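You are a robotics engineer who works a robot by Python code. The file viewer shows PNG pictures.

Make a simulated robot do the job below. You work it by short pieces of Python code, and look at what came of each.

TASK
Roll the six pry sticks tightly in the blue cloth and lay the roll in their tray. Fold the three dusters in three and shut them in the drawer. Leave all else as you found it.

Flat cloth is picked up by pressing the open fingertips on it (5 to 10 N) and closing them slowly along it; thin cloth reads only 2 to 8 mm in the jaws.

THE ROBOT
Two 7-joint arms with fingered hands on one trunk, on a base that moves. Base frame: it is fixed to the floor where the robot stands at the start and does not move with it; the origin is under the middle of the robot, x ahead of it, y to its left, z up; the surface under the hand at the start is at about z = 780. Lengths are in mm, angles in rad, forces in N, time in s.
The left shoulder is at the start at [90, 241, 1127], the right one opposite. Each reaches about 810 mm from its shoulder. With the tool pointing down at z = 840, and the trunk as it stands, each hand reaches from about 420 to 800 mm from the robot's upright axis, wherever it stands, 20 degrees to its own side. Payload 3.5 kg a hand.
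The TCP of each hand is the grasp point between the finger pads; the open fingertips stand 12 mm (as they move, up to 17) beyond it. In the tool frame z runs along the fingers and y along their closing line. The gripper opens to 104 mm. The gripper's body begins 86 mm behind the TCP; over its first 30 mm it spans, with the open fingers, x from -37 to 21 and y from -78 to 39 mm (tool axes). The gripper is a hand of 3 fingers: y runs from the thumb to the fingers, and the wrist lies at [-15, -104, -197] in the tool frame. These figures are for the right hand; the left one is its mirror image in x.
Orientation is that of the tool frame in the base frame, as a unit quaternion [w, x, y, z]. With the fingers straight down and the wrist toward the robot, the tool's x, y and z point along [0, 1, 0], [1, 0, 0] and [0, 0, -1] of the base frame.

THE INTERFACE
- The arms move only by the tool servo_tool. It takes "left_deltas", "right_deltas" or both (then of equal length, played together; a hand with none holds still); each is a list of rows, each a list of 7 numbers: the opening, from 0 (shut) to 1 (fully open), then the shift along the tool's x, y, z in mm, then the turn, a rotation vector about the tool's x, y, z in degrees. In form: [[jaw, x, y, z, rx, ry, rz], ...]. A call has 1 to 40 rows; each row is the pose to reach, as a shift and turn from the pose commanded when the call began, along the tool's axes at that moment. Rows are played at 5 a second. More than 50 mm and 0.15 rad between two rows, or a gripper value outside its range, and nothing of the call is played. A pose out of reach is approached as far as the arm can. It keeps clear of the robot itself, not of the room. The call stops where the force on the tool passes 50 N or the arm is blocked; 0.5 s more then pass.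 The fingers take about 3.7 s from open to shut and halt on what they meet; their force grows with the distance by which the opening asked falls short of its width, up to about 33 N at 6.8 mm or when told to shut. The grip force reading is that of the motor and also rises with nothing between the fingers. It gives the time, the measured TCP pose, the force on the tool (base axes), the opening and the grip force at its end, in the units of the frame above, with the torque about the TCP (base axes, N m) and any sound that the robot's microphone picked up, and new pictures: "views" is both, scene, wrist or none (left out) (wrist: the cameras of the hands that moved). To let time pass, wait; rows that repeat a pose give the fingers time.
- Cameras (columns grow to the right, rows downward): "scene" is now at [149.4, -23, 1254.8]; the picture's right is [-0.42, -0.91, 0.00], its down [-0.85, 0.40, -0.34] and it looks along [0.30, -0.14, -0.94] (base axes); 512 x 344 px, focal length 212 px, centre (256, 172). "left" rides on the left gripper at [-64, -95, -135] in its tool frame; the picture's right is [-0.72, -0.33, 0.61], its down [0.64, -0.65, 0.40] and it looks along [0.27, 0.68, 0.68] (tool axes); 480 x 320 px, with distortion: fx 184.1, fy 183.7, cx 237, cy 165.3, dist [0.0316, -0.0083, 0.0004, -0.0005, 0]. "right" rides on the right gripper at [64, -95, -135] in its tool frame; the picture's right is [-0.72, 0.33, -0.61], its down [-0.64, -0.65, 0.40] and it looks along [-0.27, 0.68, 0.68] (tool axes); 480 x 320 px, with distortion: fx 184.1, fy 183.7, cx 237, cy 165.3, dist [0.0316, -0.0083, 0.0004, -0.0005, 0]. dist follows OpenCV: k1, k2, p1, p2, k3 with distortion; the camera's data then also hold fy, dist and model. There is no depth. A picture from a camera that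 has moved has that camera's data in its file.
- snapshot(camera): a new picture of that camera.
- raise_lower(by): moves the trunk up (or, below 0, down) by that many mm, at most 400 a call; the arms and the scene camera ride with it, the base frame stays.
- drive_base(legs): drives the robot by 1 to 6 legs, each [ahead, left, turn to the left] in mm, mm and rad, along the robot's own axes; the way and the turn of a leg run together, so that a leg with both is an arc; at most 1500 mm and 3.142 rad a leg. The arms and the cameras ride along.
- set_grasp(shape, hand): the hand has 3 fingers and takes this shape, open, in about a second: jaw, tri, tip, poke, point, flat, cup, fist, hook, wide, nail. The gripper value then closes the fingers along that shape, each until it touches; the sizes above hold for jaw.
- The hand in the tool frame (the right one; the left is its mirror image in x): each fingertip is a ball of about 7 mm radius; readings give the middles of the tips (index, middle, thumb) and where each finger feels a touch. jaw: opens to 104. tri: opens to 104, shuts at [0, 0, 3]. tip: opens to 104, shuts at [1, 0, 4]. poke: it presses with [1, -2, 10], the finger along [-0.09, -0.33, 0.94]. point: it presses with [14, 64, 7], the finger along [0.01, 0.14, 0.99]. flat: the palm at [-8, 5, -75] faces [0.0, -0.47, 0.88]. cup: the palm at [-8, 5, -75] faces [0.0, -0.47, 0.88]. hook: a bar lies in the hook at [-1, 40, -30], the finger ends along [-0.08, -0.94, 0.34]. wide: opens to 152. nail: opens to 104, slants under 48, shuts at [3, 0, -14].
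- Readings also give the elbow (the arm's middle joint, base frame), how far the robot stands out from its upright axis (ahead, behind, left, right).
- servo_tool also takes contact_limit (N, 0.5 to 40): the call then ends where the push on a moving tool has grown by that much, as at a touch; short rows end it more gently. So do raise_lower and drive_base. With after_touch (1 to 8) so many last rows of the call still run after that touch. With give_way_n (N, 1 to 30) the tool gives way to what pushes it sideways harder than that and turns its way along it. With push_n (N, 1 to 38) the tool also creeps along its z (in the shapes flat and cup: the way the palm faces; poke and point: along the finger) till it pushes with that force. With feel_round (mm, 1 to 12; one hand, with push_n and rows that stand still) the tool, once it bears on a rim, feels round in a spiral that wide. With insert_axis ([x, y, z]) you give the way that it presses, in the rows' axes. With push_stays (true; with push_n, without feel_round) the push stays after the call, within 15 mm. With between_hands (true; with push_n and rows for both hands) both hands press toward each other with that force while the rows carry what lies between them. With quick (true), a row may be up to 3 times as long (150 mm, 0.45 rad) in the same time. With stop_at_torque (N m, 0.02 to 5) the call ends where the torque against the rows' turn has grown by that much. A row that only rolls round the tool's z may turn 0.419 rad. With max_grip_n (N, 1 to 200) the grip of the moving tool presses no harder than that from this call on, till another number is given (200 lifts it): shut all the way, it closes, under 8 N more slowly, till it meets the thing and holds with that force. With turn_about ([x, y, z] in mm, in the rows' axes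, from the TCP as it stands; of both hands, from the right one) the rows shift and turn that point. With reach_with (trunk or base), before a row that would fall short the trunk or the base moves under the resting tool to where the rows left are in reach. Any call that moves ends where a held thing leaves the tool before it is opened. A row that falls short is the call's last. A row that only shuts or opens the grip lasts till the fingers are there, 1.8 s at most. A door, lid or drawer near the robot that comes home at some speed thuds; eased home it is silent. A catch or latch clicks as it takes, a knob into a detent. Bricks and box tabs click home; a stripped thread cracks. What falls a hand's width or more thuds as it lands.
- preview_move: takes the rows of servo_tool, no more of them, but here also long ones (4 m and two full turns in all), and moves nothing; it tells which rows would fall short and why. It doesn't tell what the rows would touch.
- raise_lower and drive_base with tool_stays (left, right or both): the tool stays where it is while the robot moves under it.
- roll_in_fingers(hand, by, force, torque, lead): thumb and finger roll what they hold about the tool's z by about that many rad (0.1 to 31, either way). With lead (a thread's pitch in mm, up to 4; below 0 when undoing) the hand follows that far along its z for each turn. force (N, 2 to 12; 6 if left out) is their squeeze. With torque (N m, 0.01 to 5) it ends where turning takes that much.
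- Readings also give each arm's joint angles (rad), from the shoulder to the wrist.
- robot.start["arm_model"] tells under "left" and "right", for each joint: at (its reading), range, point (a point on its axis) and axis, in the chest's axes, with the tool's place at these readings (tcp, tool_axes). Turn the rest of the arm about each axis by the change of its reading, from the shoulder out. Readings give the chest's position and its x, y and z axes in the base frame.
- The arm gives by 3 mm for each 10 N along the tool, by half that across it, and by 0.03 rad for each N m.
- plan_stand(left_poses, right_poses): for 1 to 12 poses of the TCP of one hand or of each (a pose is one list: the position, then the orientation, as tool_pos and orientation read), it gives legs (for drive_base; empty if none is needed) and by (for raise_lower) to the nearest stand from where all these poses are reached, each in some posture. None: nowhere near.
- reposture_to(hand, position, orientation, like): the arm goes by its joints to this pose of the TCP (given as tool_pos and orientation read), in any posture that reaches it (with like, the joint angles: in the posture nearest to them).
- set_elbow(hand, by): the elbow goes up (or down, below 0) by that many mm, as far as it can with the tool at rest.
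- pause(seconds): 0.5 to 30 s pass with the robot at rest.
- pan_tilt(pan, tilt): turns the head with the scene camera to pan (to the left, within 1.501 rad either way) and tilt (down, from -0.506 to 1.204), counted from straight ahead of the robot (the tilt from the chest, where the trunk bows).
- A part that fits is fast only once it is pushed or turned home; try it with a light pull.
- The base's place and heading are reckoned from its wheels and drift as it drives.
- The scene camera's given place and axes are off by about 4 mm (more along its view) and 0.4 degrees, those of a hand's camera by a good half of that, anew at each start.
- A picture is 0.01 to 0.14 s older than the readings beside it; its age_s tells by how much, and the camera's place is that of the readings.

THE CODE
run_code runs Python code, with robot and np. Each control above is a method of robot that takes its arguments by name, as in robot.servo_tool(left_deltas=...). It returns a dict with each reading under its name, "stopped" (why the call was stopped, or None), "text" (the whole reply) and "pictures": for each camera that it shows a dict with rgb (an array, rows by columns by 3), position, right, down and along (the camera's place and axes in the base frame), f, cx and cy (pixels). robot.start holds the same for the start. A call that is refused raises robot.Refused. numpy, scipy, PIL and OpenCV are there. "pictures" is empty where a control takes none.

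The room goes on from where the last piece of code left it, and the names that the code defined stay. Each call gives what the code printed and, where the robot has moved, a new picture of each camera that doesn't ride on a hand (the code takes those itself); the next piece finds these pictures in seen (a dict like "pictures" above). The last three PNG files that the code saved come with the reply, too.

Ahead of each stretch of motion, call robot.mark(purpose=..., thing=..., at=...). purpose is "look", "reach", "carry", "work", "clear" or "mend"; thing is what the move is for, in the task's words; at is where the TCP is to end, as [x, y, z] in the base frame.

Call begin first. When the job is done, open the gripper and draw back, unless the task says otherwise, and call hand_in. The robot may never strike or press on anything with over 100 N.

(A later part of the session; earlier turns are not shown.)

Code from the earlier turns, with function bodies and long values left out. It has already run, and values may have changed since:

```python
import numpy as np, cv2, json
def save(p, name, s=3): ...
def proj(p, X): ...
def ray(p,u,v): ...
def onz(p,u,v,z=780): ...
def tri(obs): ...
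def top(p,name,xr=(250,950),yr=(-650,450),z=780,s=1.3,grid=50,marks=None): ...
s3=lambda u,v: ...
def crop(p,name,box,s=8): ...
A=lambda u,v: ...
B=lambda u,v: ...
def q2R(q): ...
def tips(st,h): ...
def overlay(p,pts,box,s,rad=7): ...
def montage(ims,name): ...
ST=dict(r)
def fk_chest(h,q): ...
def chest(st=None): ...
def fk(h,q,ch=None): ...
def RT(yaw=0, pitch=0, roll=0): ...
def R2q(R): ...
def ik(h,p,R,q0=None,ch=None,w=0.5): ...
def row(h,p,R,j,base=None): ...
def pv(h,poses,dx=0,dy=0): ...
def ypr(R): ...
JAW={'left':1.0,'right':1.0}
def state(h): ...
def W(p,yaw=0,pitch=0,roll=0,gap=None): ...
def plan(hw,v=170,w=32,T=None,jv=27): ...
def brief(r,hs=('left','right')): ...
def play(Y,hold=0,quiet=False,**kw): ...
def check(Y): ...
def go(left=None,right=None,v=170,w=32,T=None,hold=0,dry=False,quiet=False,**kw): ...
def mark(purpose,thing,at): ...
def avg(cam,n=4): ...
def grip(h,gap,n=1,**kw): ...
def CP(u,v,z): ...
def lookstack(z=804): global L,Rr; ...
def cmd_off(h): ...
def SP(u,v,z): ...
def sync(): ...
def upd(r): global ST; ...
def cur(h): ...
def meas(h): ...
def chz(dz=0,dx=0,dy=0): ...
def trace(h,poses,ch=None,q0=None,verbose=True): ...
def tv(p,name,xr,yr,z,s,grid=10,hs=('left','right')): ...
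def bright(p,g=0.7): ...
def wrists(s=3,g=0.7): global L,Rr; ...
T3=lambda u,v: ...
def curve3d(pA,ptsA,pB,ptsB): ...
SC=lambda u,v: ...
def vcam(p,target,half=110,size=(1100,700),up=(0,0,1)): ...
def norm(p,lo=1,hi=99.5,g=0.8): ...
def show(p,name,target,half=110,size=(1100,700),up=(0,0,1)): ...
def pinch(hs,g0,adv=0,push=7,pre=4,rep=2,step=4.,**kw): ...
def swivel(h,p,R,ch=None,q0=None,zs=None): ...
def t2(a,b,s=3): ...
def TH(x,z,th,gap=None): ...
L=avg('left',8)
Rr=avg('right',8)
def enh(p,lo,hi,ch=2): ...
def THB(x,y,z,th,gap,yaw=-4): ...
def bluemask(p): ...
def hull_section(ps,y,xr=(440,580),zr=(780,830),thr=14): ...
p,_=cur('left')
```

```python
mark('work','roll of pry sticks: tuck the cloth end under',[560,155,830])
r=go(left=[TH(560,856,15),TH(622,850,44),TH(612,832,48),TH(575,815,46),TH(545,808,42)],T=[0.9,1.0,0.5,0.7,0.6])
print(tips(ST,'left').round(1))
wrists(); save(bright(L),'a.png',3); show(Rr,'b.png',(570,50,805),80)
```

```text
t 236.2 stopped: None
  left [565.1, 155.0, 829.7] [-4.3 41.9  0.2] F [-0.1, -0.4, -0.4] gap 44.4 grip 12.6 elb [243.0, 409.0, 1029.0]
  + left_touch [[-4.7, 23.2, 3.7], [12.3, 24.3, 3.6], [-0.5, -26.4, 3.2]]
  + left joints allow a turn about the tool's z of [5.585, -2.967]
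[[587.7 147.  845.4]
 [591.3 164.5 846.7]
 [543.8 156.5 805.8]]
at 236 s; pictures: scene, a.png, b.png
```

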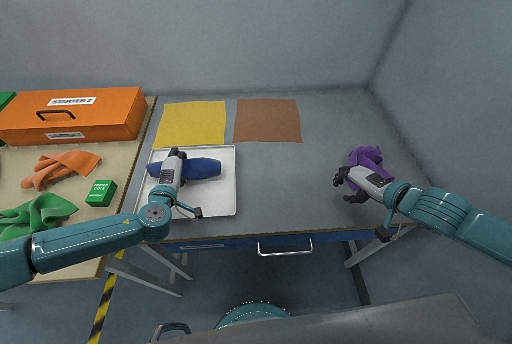

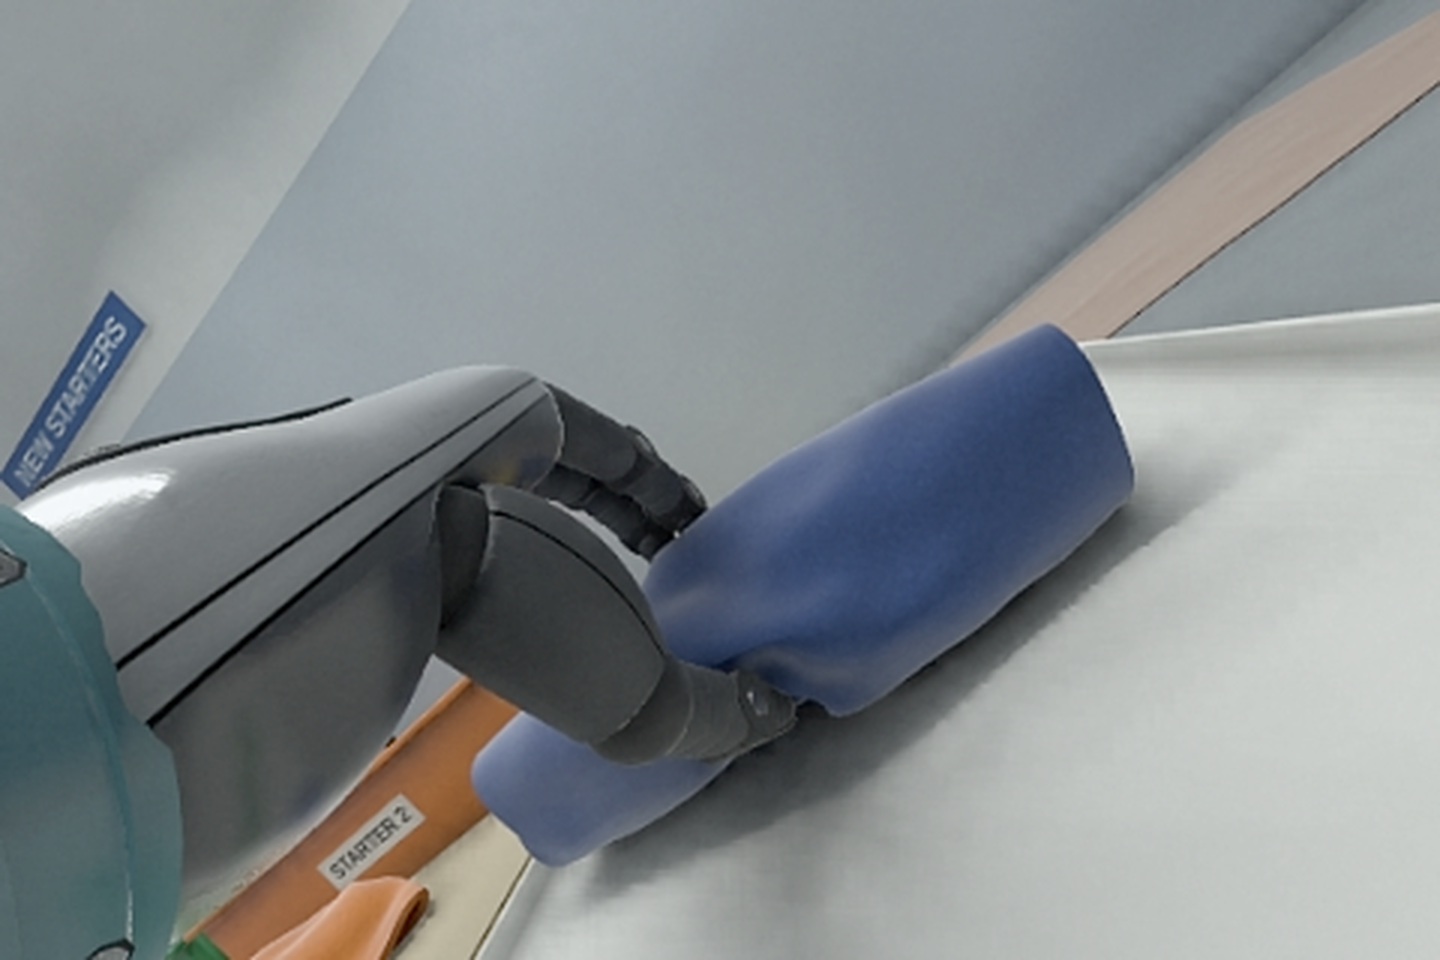

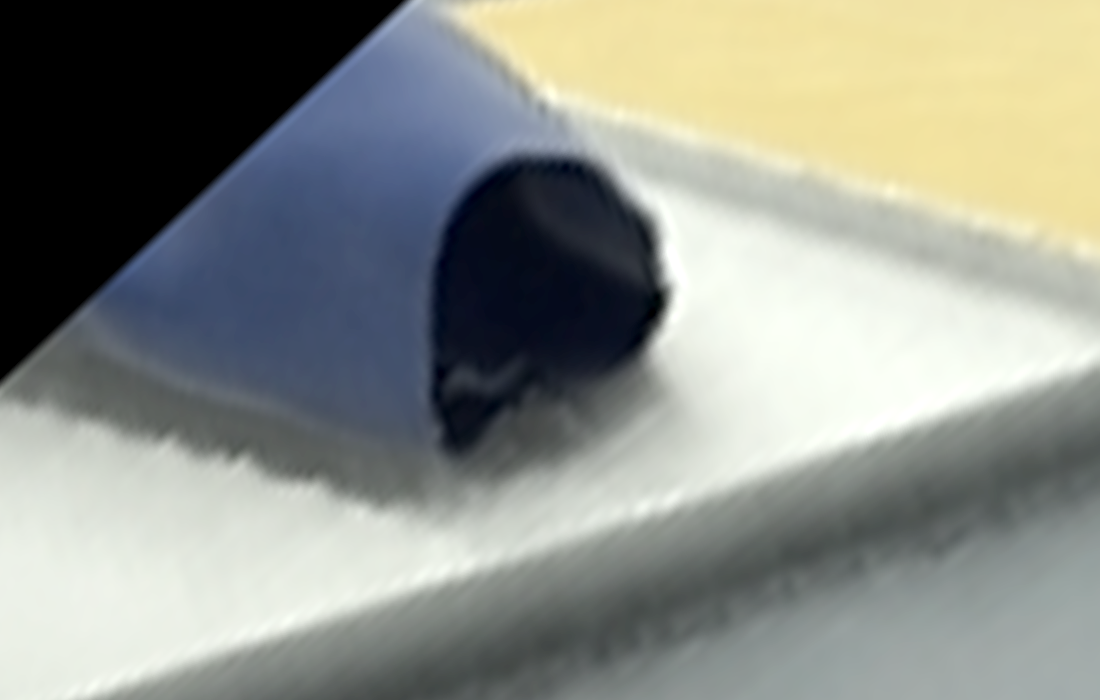

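```python
r=go(left=[TH(524,799,38),TH(506,795.5,30)],T=[0.7,0.7],contact_limit=4)
print(tips(ST,'left').round(1))
wrists(); save(bright(L),'a.png',3); show(Rr,'b.png',(530,50,805),80)
```

```text
t 242.4 stopped: None
  left [530.3, 156.9, 813.4] [-3.9 29.9 -0.2] F [0.0, -0.1, -0.6] gap 44.4 grip 11.6 elb [241.0, 422.0, 1042.0]
  + left_touch [[-4.7, 22.9, 3.6], [11.6, 23.8, 4.2], [-0.7, -26.0, 3.0]]
  + left joints allow a turn about the tool's z of [5.585, -2.967]
[[555.6 148.8 824. ]
 [559.5 166.3 824.7]
 [504.5 158.5 794.4]]
at 243 s; pictures: scene, a.png, b.png
```

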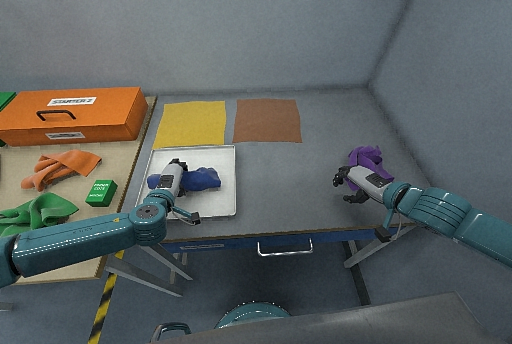

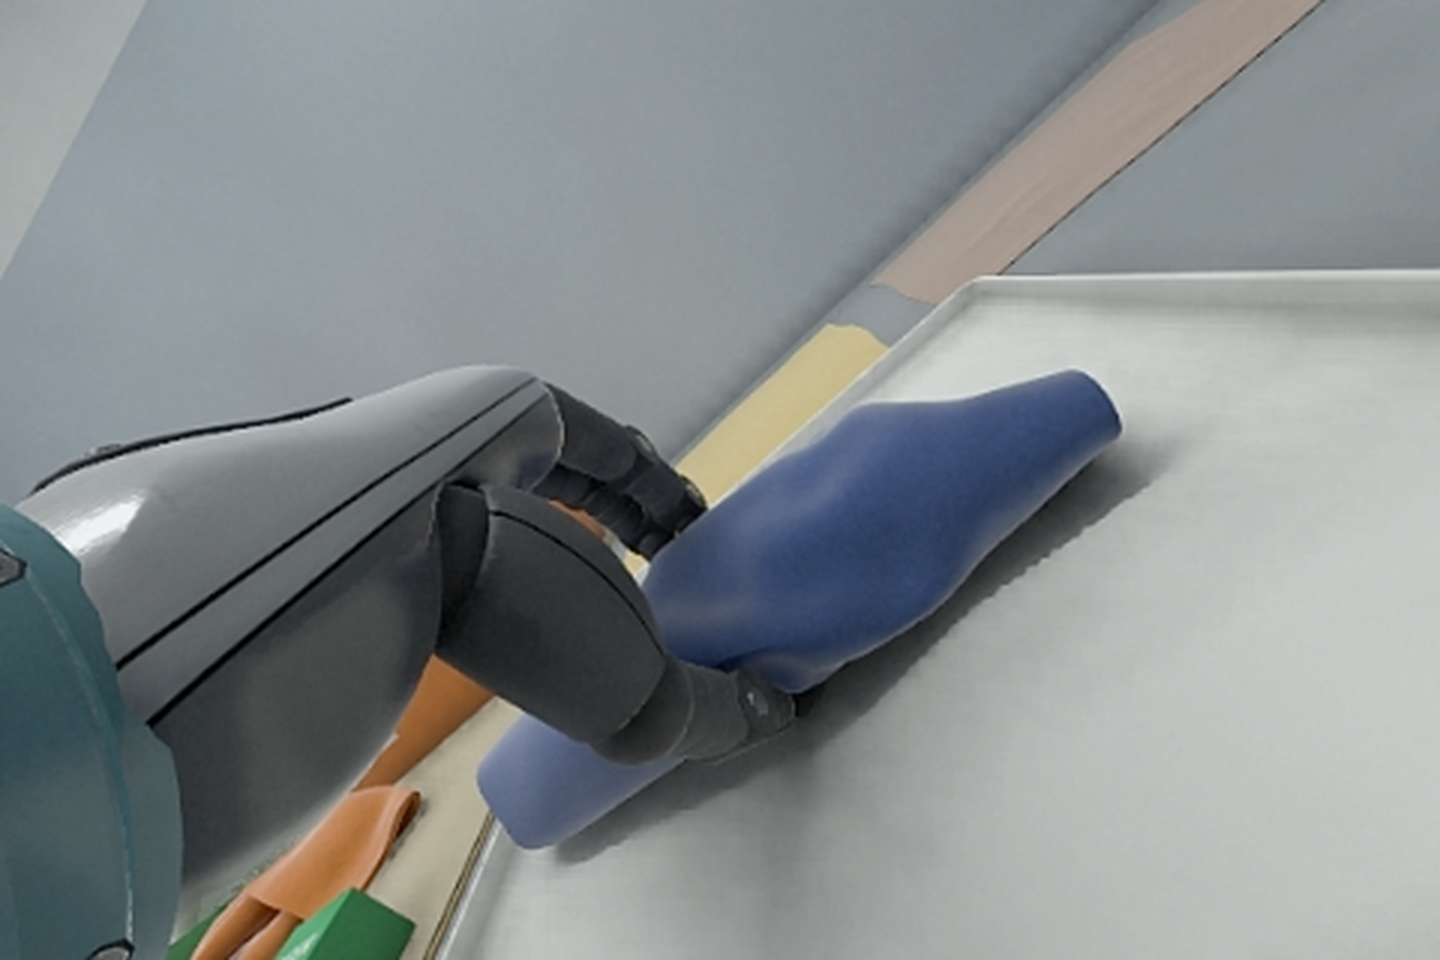

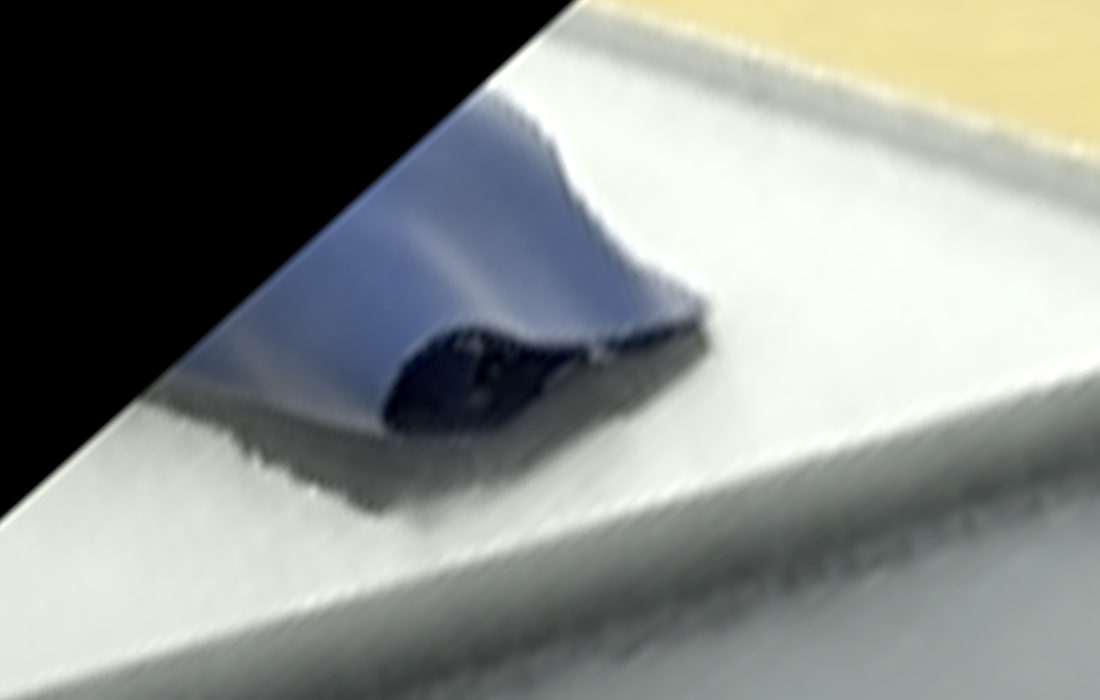

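```python
mark('carry','roll of pry sticks in the blue cloth',[536,157,797.5])
r=go(left=[TH(505,794.8,16),TH(505.5,794,1)],T=[0.7,0.8],contact_limit=4)
print(tips(ST,'left').round(1))
wrists(); save(bright(L),'a.png',3); show(Rr,'b.png',(530,50,805),80)
top(bright(L),'tl.png',(460,610),(0,300),797,3.6,10)
```

```text
t 244.5 stopped: None
  left [536.1, 156.8, 798.9] [-3.9  1.  -0.3] F [0.7, 0.0, 2.2] gap 44.4 grip 11.8 elb [289.0, 404.0, 1086.0]
  + left_touch [[-5.4, 23.1, 4.4], [12.0, 23.5, 4.5], [-0.3, -25.5, 3.0]]
  + left joints allow a turn about the tool's z of [0.698, -2.094]
[[564.7 149.3 795.2]
 [567.2 166.1 795. ]
 [504.3 158.8 794.9]]
at 245 s; pictures: scene, a.png, b.png, tl.png
```

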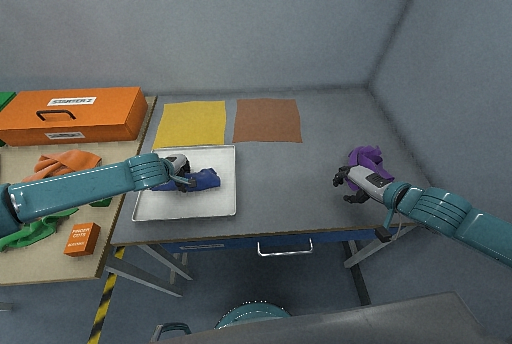

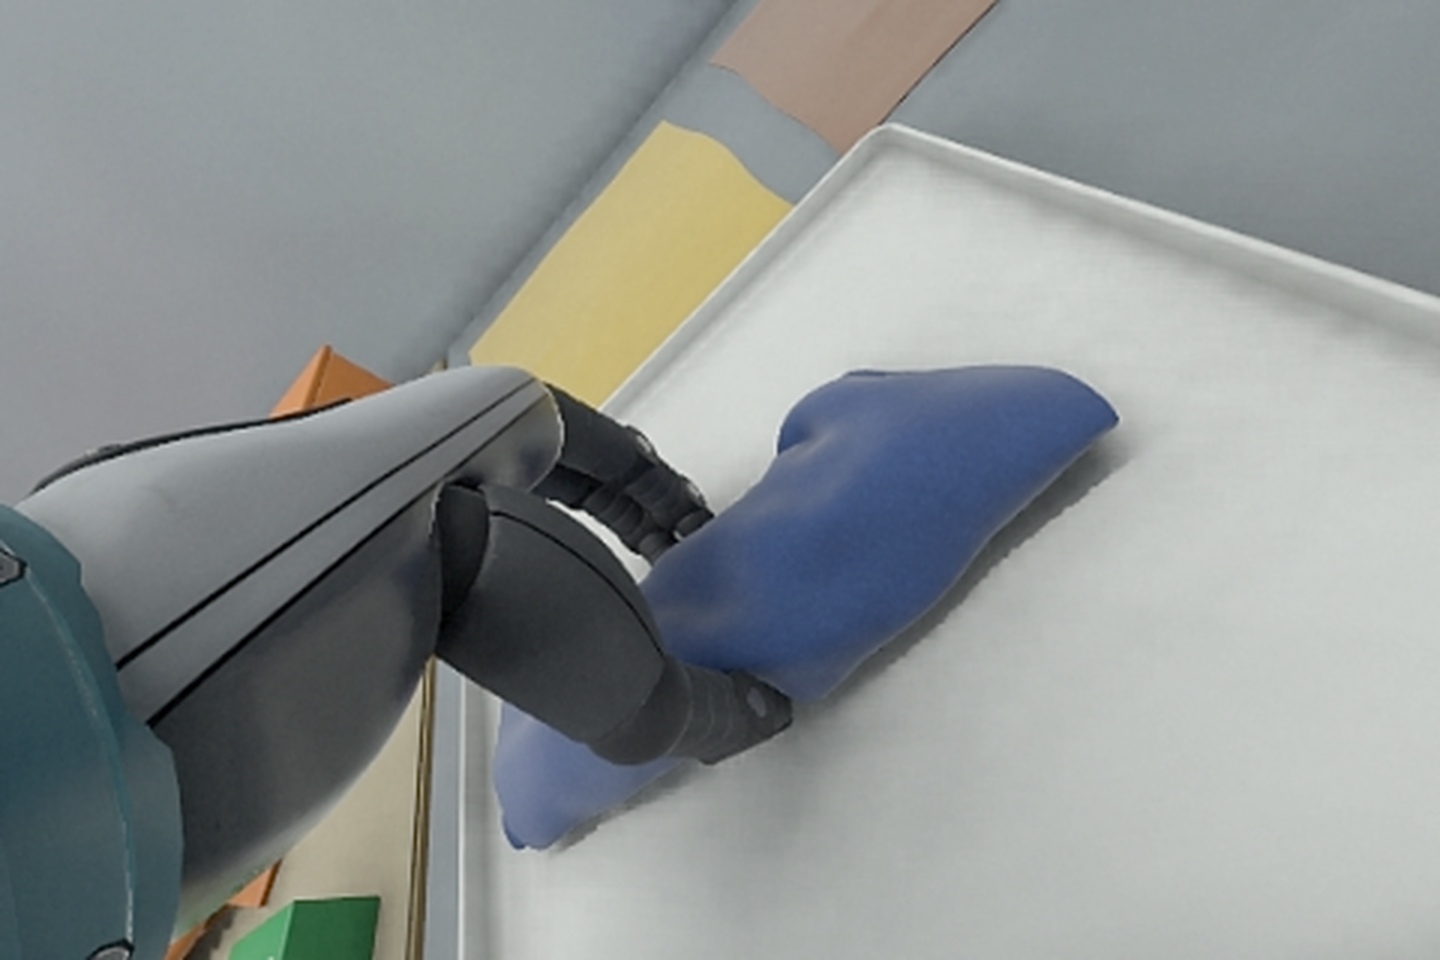

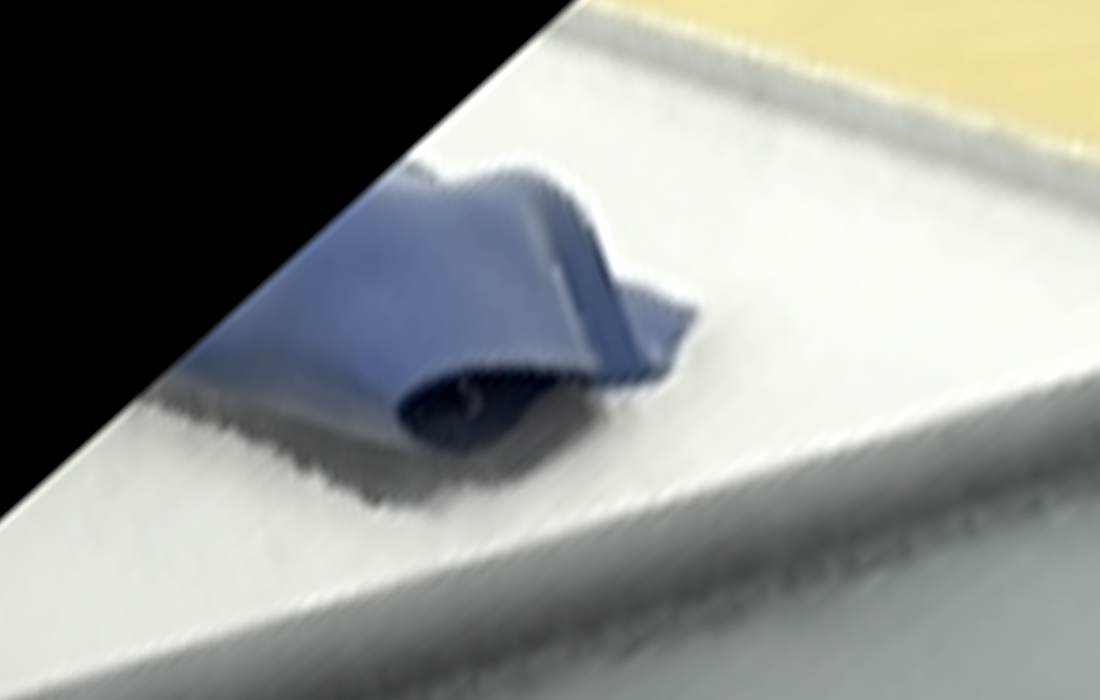

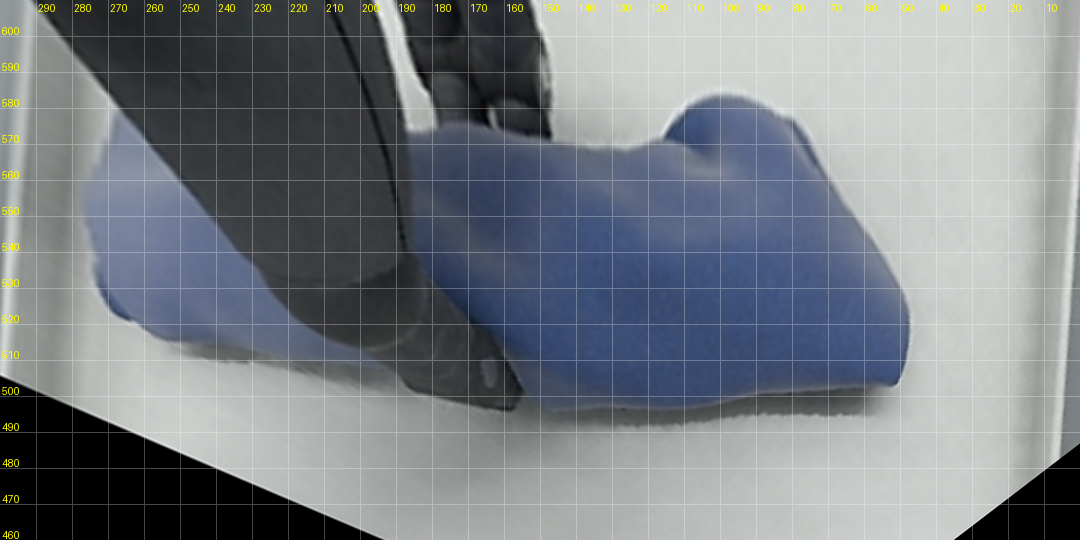

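```python
mark('clear','roll of pry sticks in the blue cloth',[545,190,900])
JAW['left']=44.4/104
r=go(left=[W((536,156.8,798.9),-4,1,0,58),W((536,157,812),-4,1,0,66),W((538,165,850),-4,1,0,66),W((545,190,900),-4,1,0,56)],T=[0.7,0.5,0.5,0.7],max_grip_n=200)
wrists(); S=avg('scene'); save(bright(L),'a.png',3); show(Rr,'b.png',(530,50,805),80)
top(bright(L),'tl.png',(460,610),(0,300),800,3.6,10)
```

```text
t 247.6 stopped: None
  left [544.4, 190.0, 899.1] [-3.9  1.1  0.2] F [-0.4, -0.6, -0.5] gap 55.5 grip 0.1 elb [282.0, 440.0, 1138.0]
  + left joints allow a turn about the tool's z of [2.443, -2.618]
at 248 s; pictures: scene, a.png, b.png, tl.png
```

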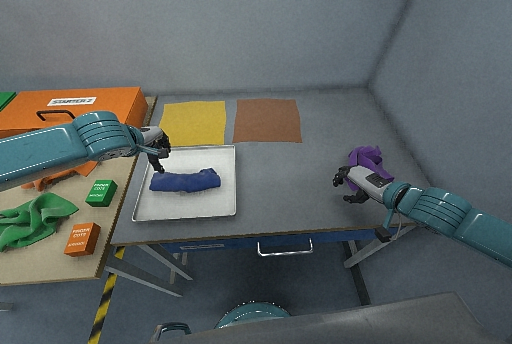

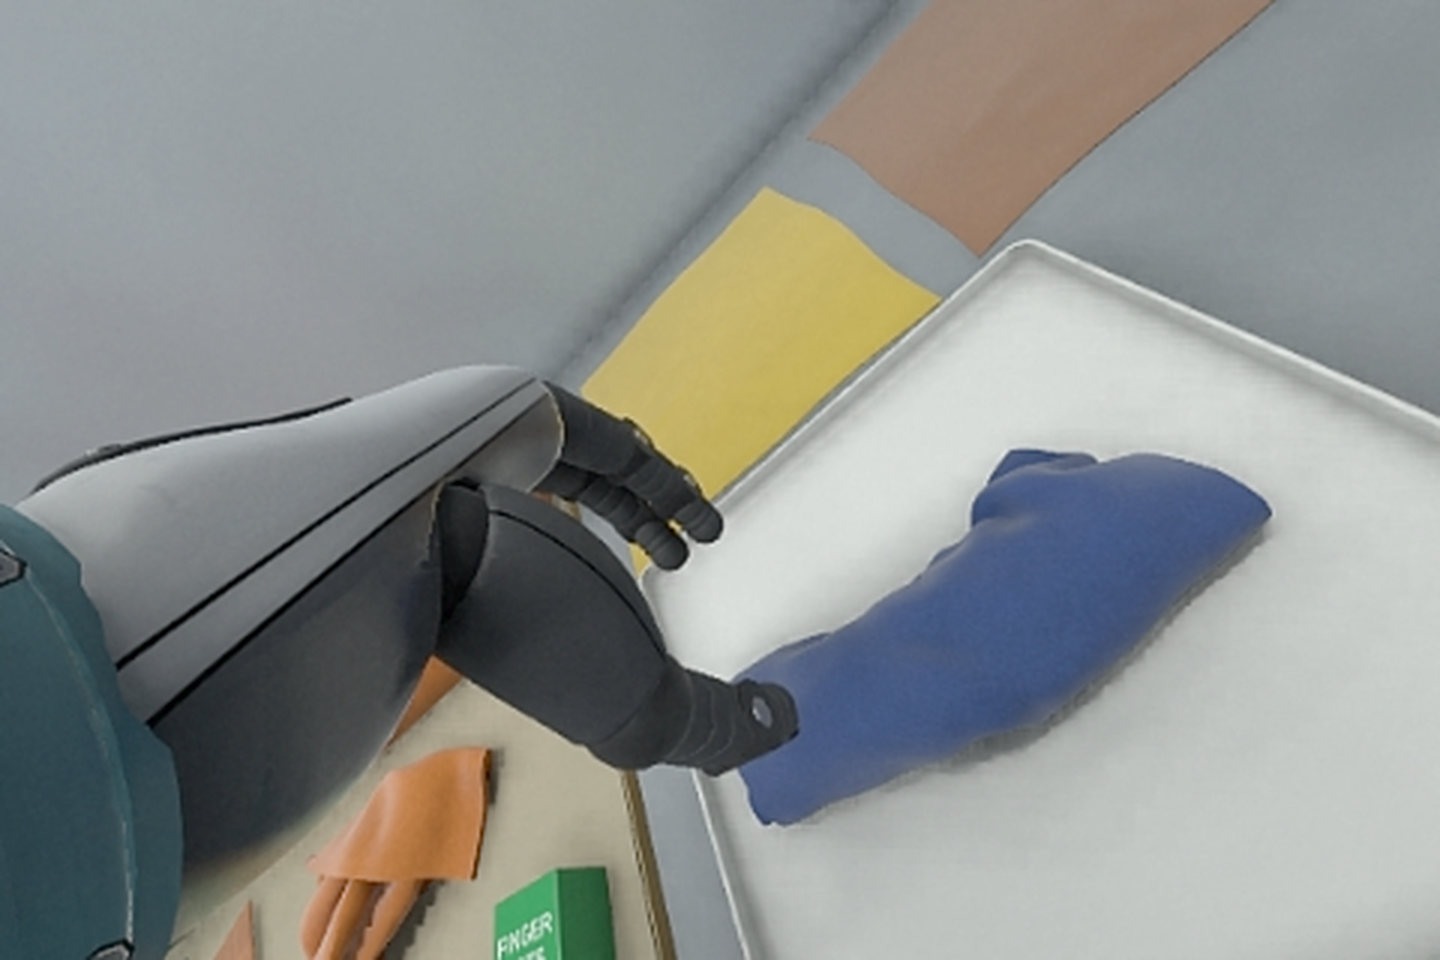

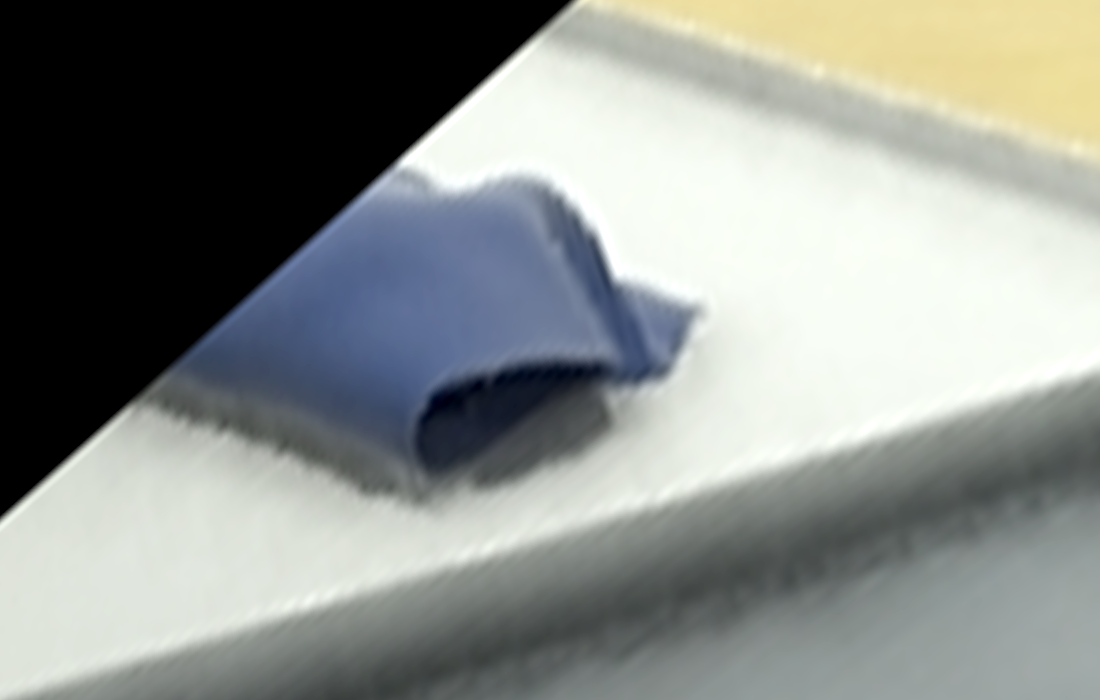

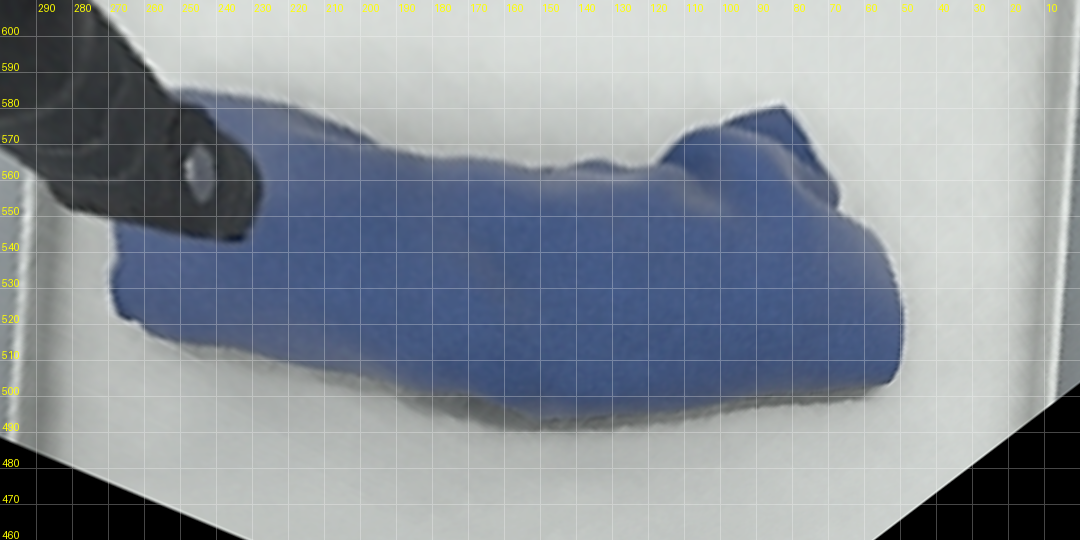

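```python
S=avg('scene',10)
top(bright(S),'ts.png',(460,610),(0,300),798,3.6,10)
show(L,'c.png',(545,150,800),130); show(Rr,'b.png',(545,62,800),50)
```

```text
at 248 s; pictures: ts.png, c.png, b.png
```

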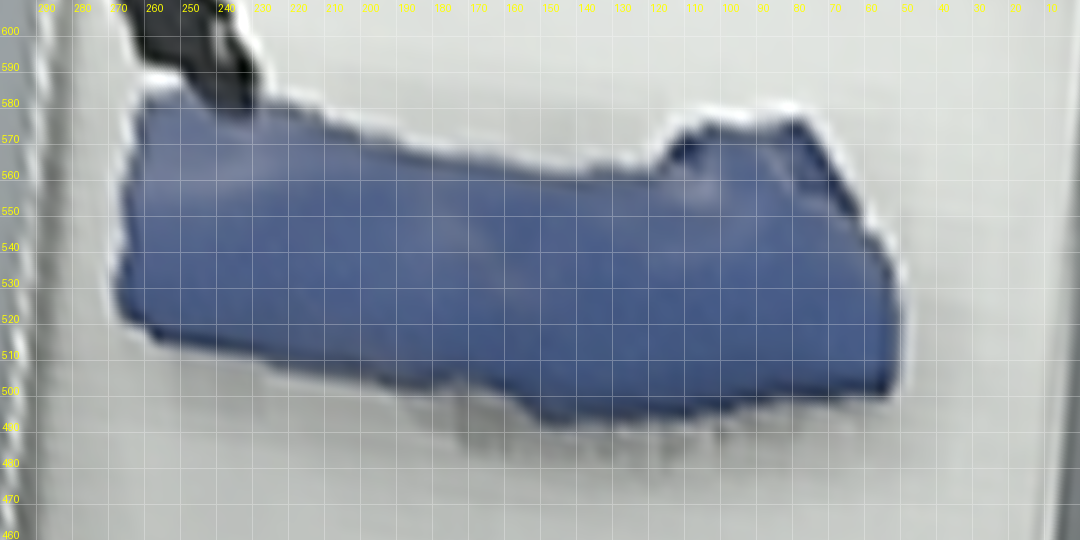

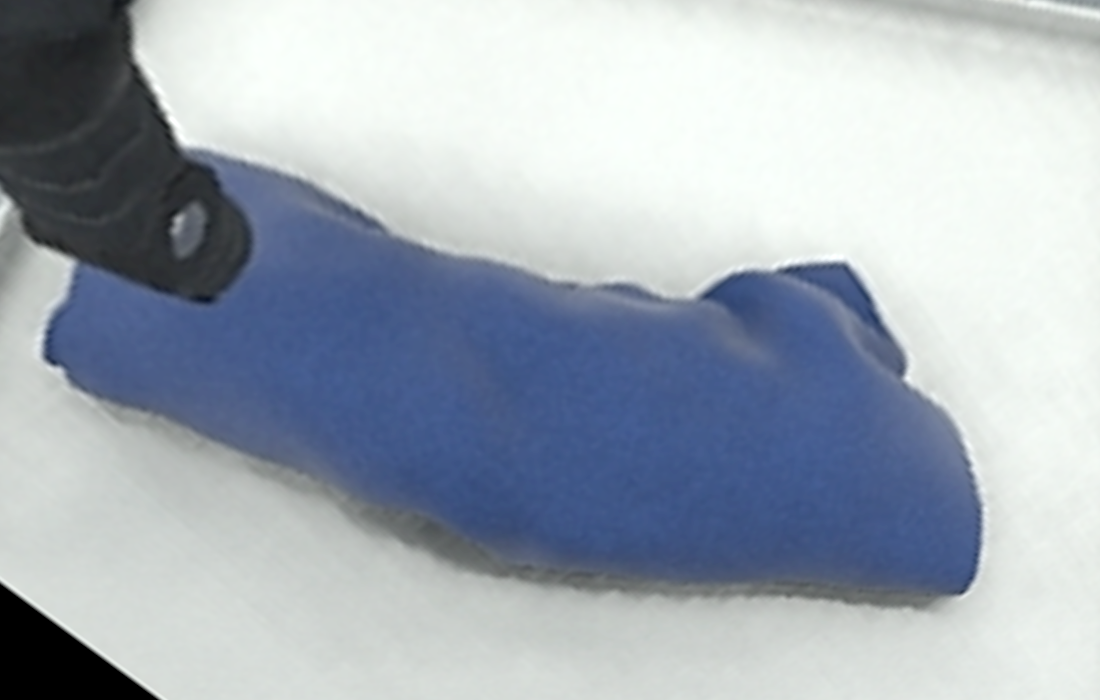

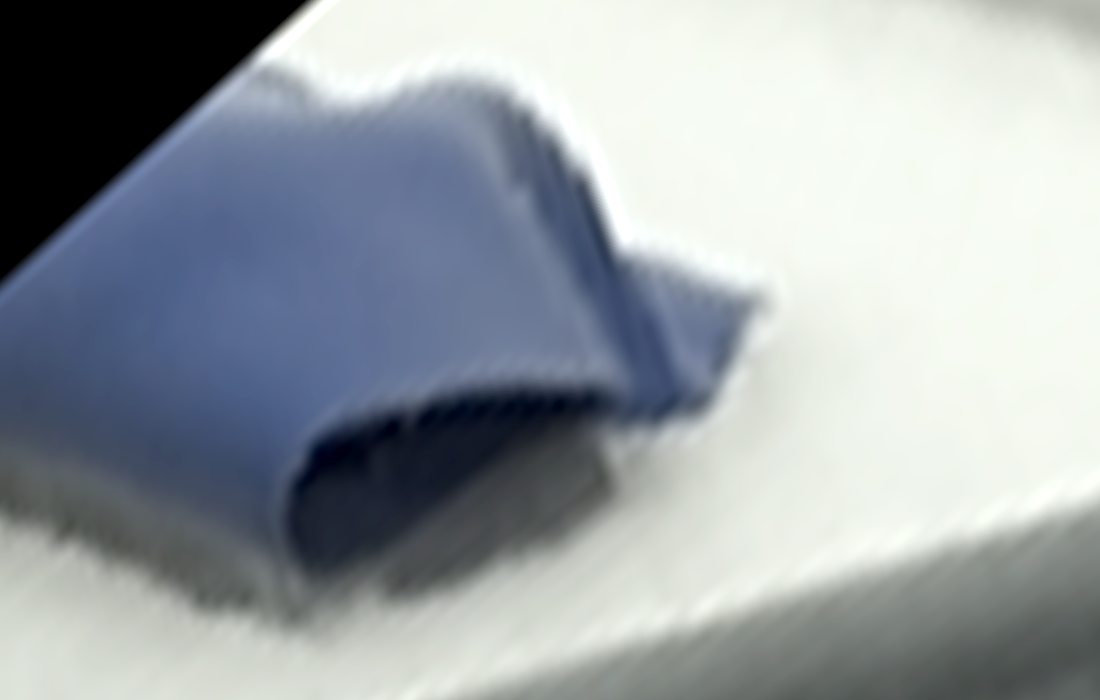

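```python
mark('work','roll of pry sticks: press the loose fold in',[536,97,797])
r=go(left=[W((540,130,868),-4,1,0,82),W((538,99,826),-4,1,0,96),W((538,97,803),-4,1,0,96)],T=[0.9,0.8,0.5])
r=go(left=[W((538,97,797),-4,1,0,96)],T=[0.4],contact_limit=3.5)
print(tips(ST,'left').round(1))
p,_=cur('left')
r=go(left=[W((533,97,max(p[2],797.3)),-4,1,0,40)],T=[2.2],hold=2,max_grip_n=8)
print(tips(ST,'left').round(1))
wrists(); save(bright(L),'a.png',3); show(Rr,'b.png',(535,55,805),80)
```

```text
t 250.3 stopped: None
  left [537.8, 97.1, 802.2] [-3.9  1.   0.3] F [-0.6, -0.3, 0.0] gap 96.0 grip 0.0 elb [311.0, 358.0, 1078.0]
  + left joints allow a turn about the tool's z of [0.698, -1.92]
t 251.2 stopped: None
  left [538.1, 97.1, 797.2] [-3.9  1.1 -0.2] F [-0.1, -0.4, 0.2] gap 96.0 grip 0.0 elb [310.0, 358.0, 1075.0]
  + left joints allow a turn about the tool's z of [0.698, -1.745]
[[593.   87.9 793.7]
 [593.8 105.1 794. ]
 [482.6 100.9 793.3]]
t 255.9 stopped: None
  left [533.4, 96.6, 797.9] [-4.2  0.9 -0.2] F [0.6, -0.4, 0.9] gap 36.0 grip 1.0 elb [309.0, 360.0, 1075.0]
  + left_mean force [0.79, -0.37, 1.06]
  + right_mean force [0.62, -0.27, 0.11]
  + left joints allow a turn about the tool's z of [0.698, -1.92]
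[[558.1  89.2 794. ]
 [561.1 105.7 794.3]
 [510.7  96.9 795.4]]
at 256 s; pictures: scene, a.png, b.png
```

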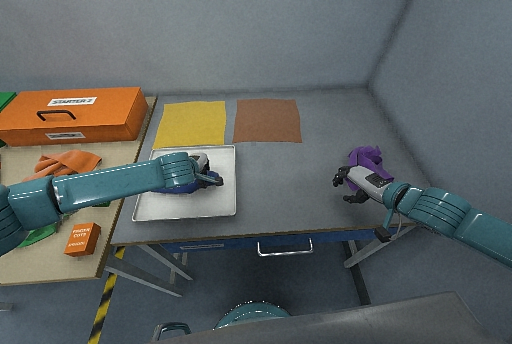

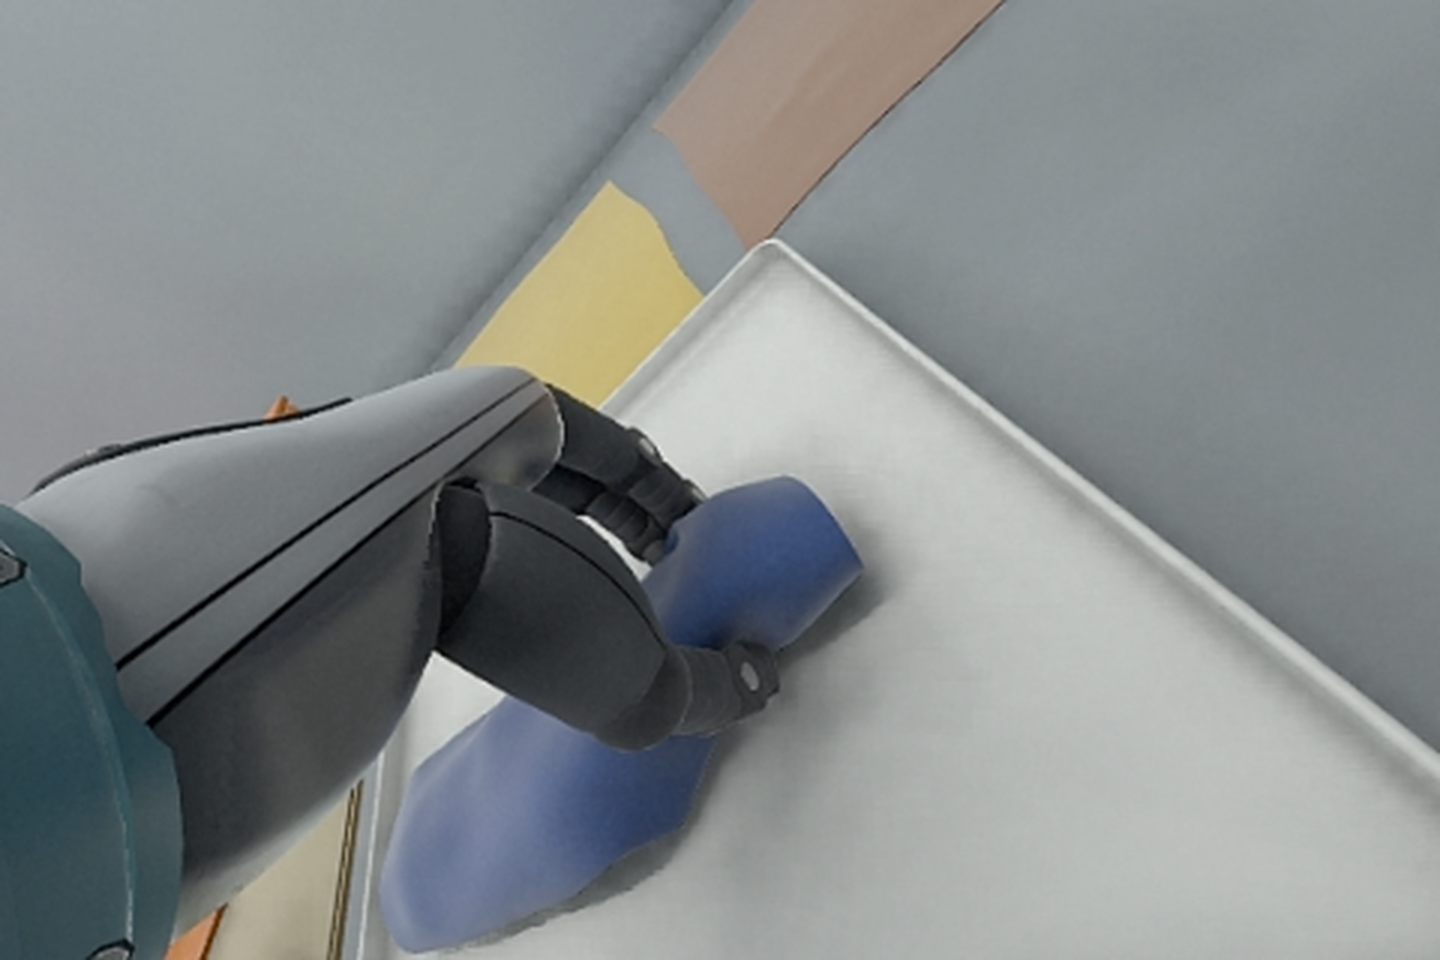

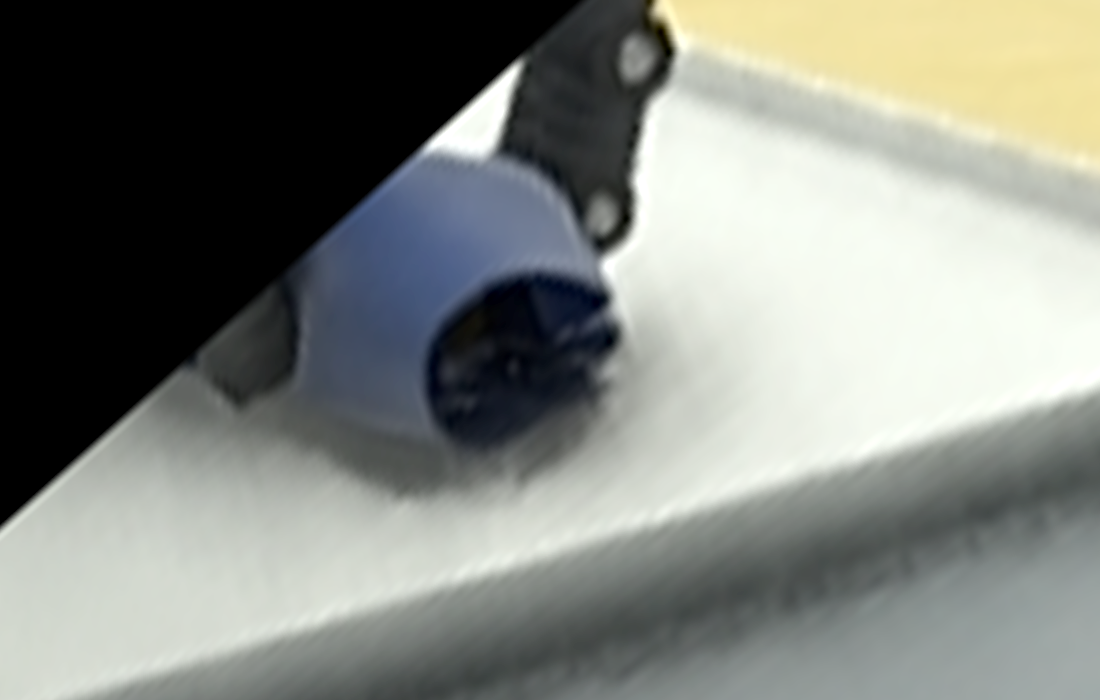

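```python
mark('clear','roll of pry sticks in the blue cloth',[535,200,885])
JAW['left']=36/104
r=go(left=[W((534,97,798.5),-4,1,0,52),W((534,98,818),-4,1,0,66),W((535,135,862),-4,1,0,76),W((540,225,880),-4,1,0,88)],T=[0.7,0.6,0.6,0.9],max_grip_n=200)
wrists(); S=avg('scene',8); show(Rr,'b.png',(535,55,805),80)
top(bright(L),'tl.png',(460,610),(0,300),800,3.6,10); top(bright(S),'ts.png',(460,610),(0,300),798,3.6,10)
```

```text
t 259.3 stopped: None
  left [540.1, 224.4, 880.2] [-4.3  1.   0.2] F [-0.6, -1.0, 0.2] gap 86.1 grip 0.1 elb [262.0, 459.0, 1138.0]
  + left joints allow a turn about the tool's z of [2.443, -2.793]
at 259 s; pictures: scene, b.png, tl.png, ts.png
```

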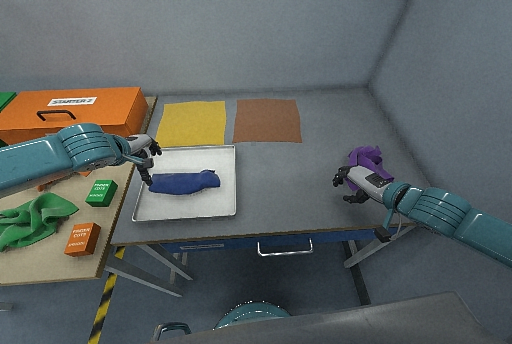

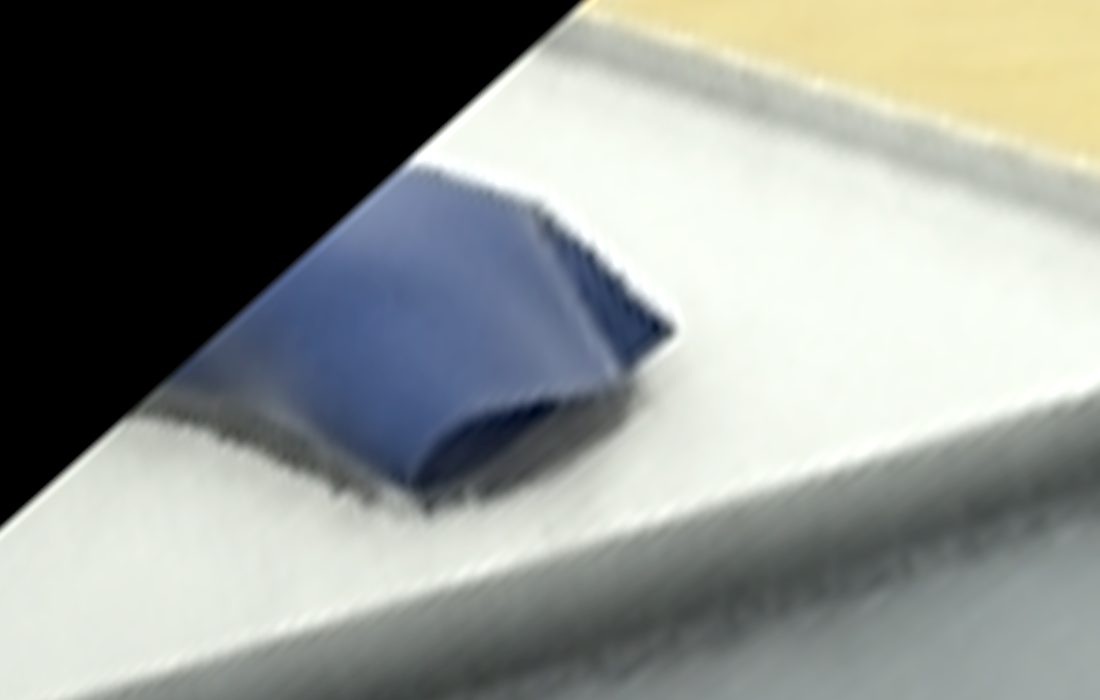

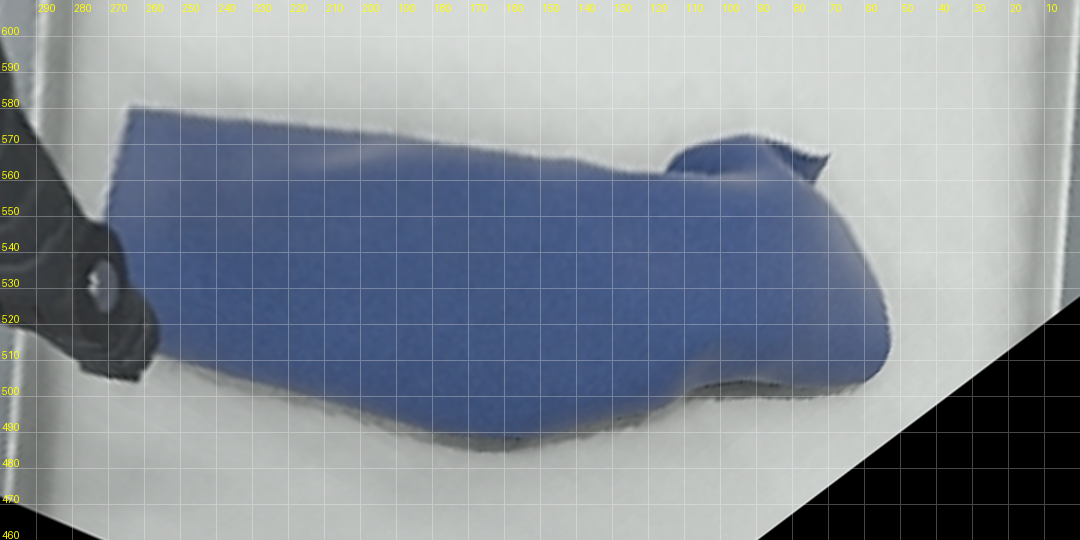

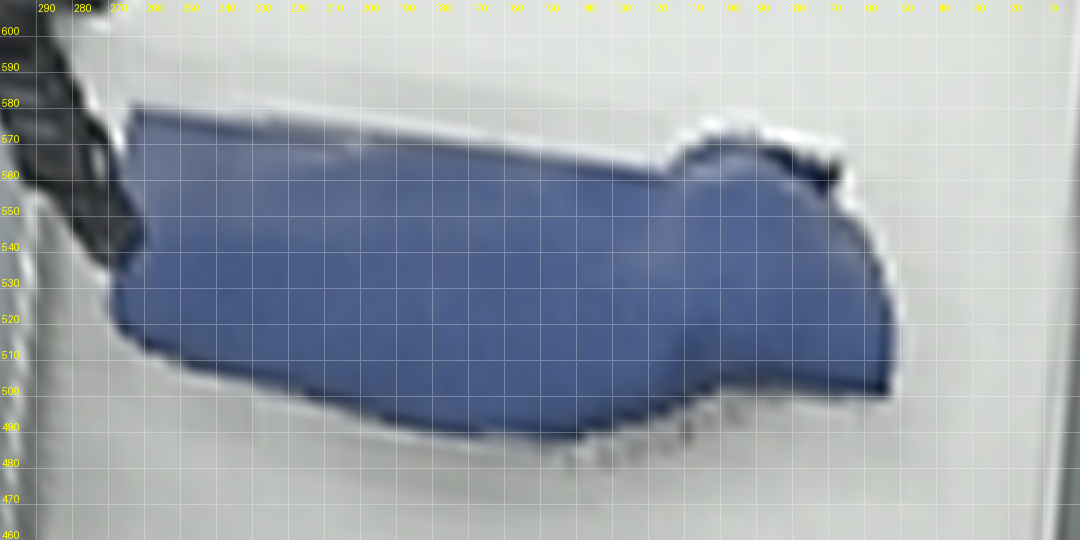

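```python
for yc in (-130,):
    print('left'); trace('left',[W((480,yc,797),-4,1),W((400,yc+78,793),-12,3),W((615,yc+70,793),-12,3),W((635,yc+70,793),-12,3)])
    q=np.array([-0.33,0.77,0.04,2.27,0.54,-0.72,0.2])
    print('right'); trace('right',[W((395,yc-78,793),12,3),W((380,yc-78,793),12,3),W((615,yc-85,793),12,3)],q0=q)
```

```text
left
   l [ 480 -130  797   -4    1    0] err 0.0 margin 0.22 j2 elb [ 314.  158. 1058.] q4 1.19 q6 -1.30
   l [400 -52 793 -12   3   0] err 0.0 margin 0.56 j2 elb [ 316.  259. 1042.] q4 1.79 q6 -1.44
   l [615 -60 793 -12   3   0] err 0.0 margin 0.28 j2 elb [ 330.  175. 1078.] q4 0.76 q6 -0.81
   l [635 -60 793 -12   3   0] err 0.0 margin 0.17 j2 elb [ 323.  143. 1084.] q4 0.50 q6 -0.71
right
   r [ 395 -208  793   12    3    0] err 0.0 margin 0.31 j4 elb [  38. -366.  934.] q4 2.20 q6 -1.18
   r [ 380 -208  793   12    3    0] err 0.0 margin 0.27 j4 elb [  24. -369.  937.] q4 2.24 q6 -1.17
   r [ 615 -215  793   12    3    0] err 0.0 margin 0.66 j2 elb [ 232. -308.  965.] q4 1.31 q6 -1.04
at 259 s; pictures: none, as the robot has not moved
```

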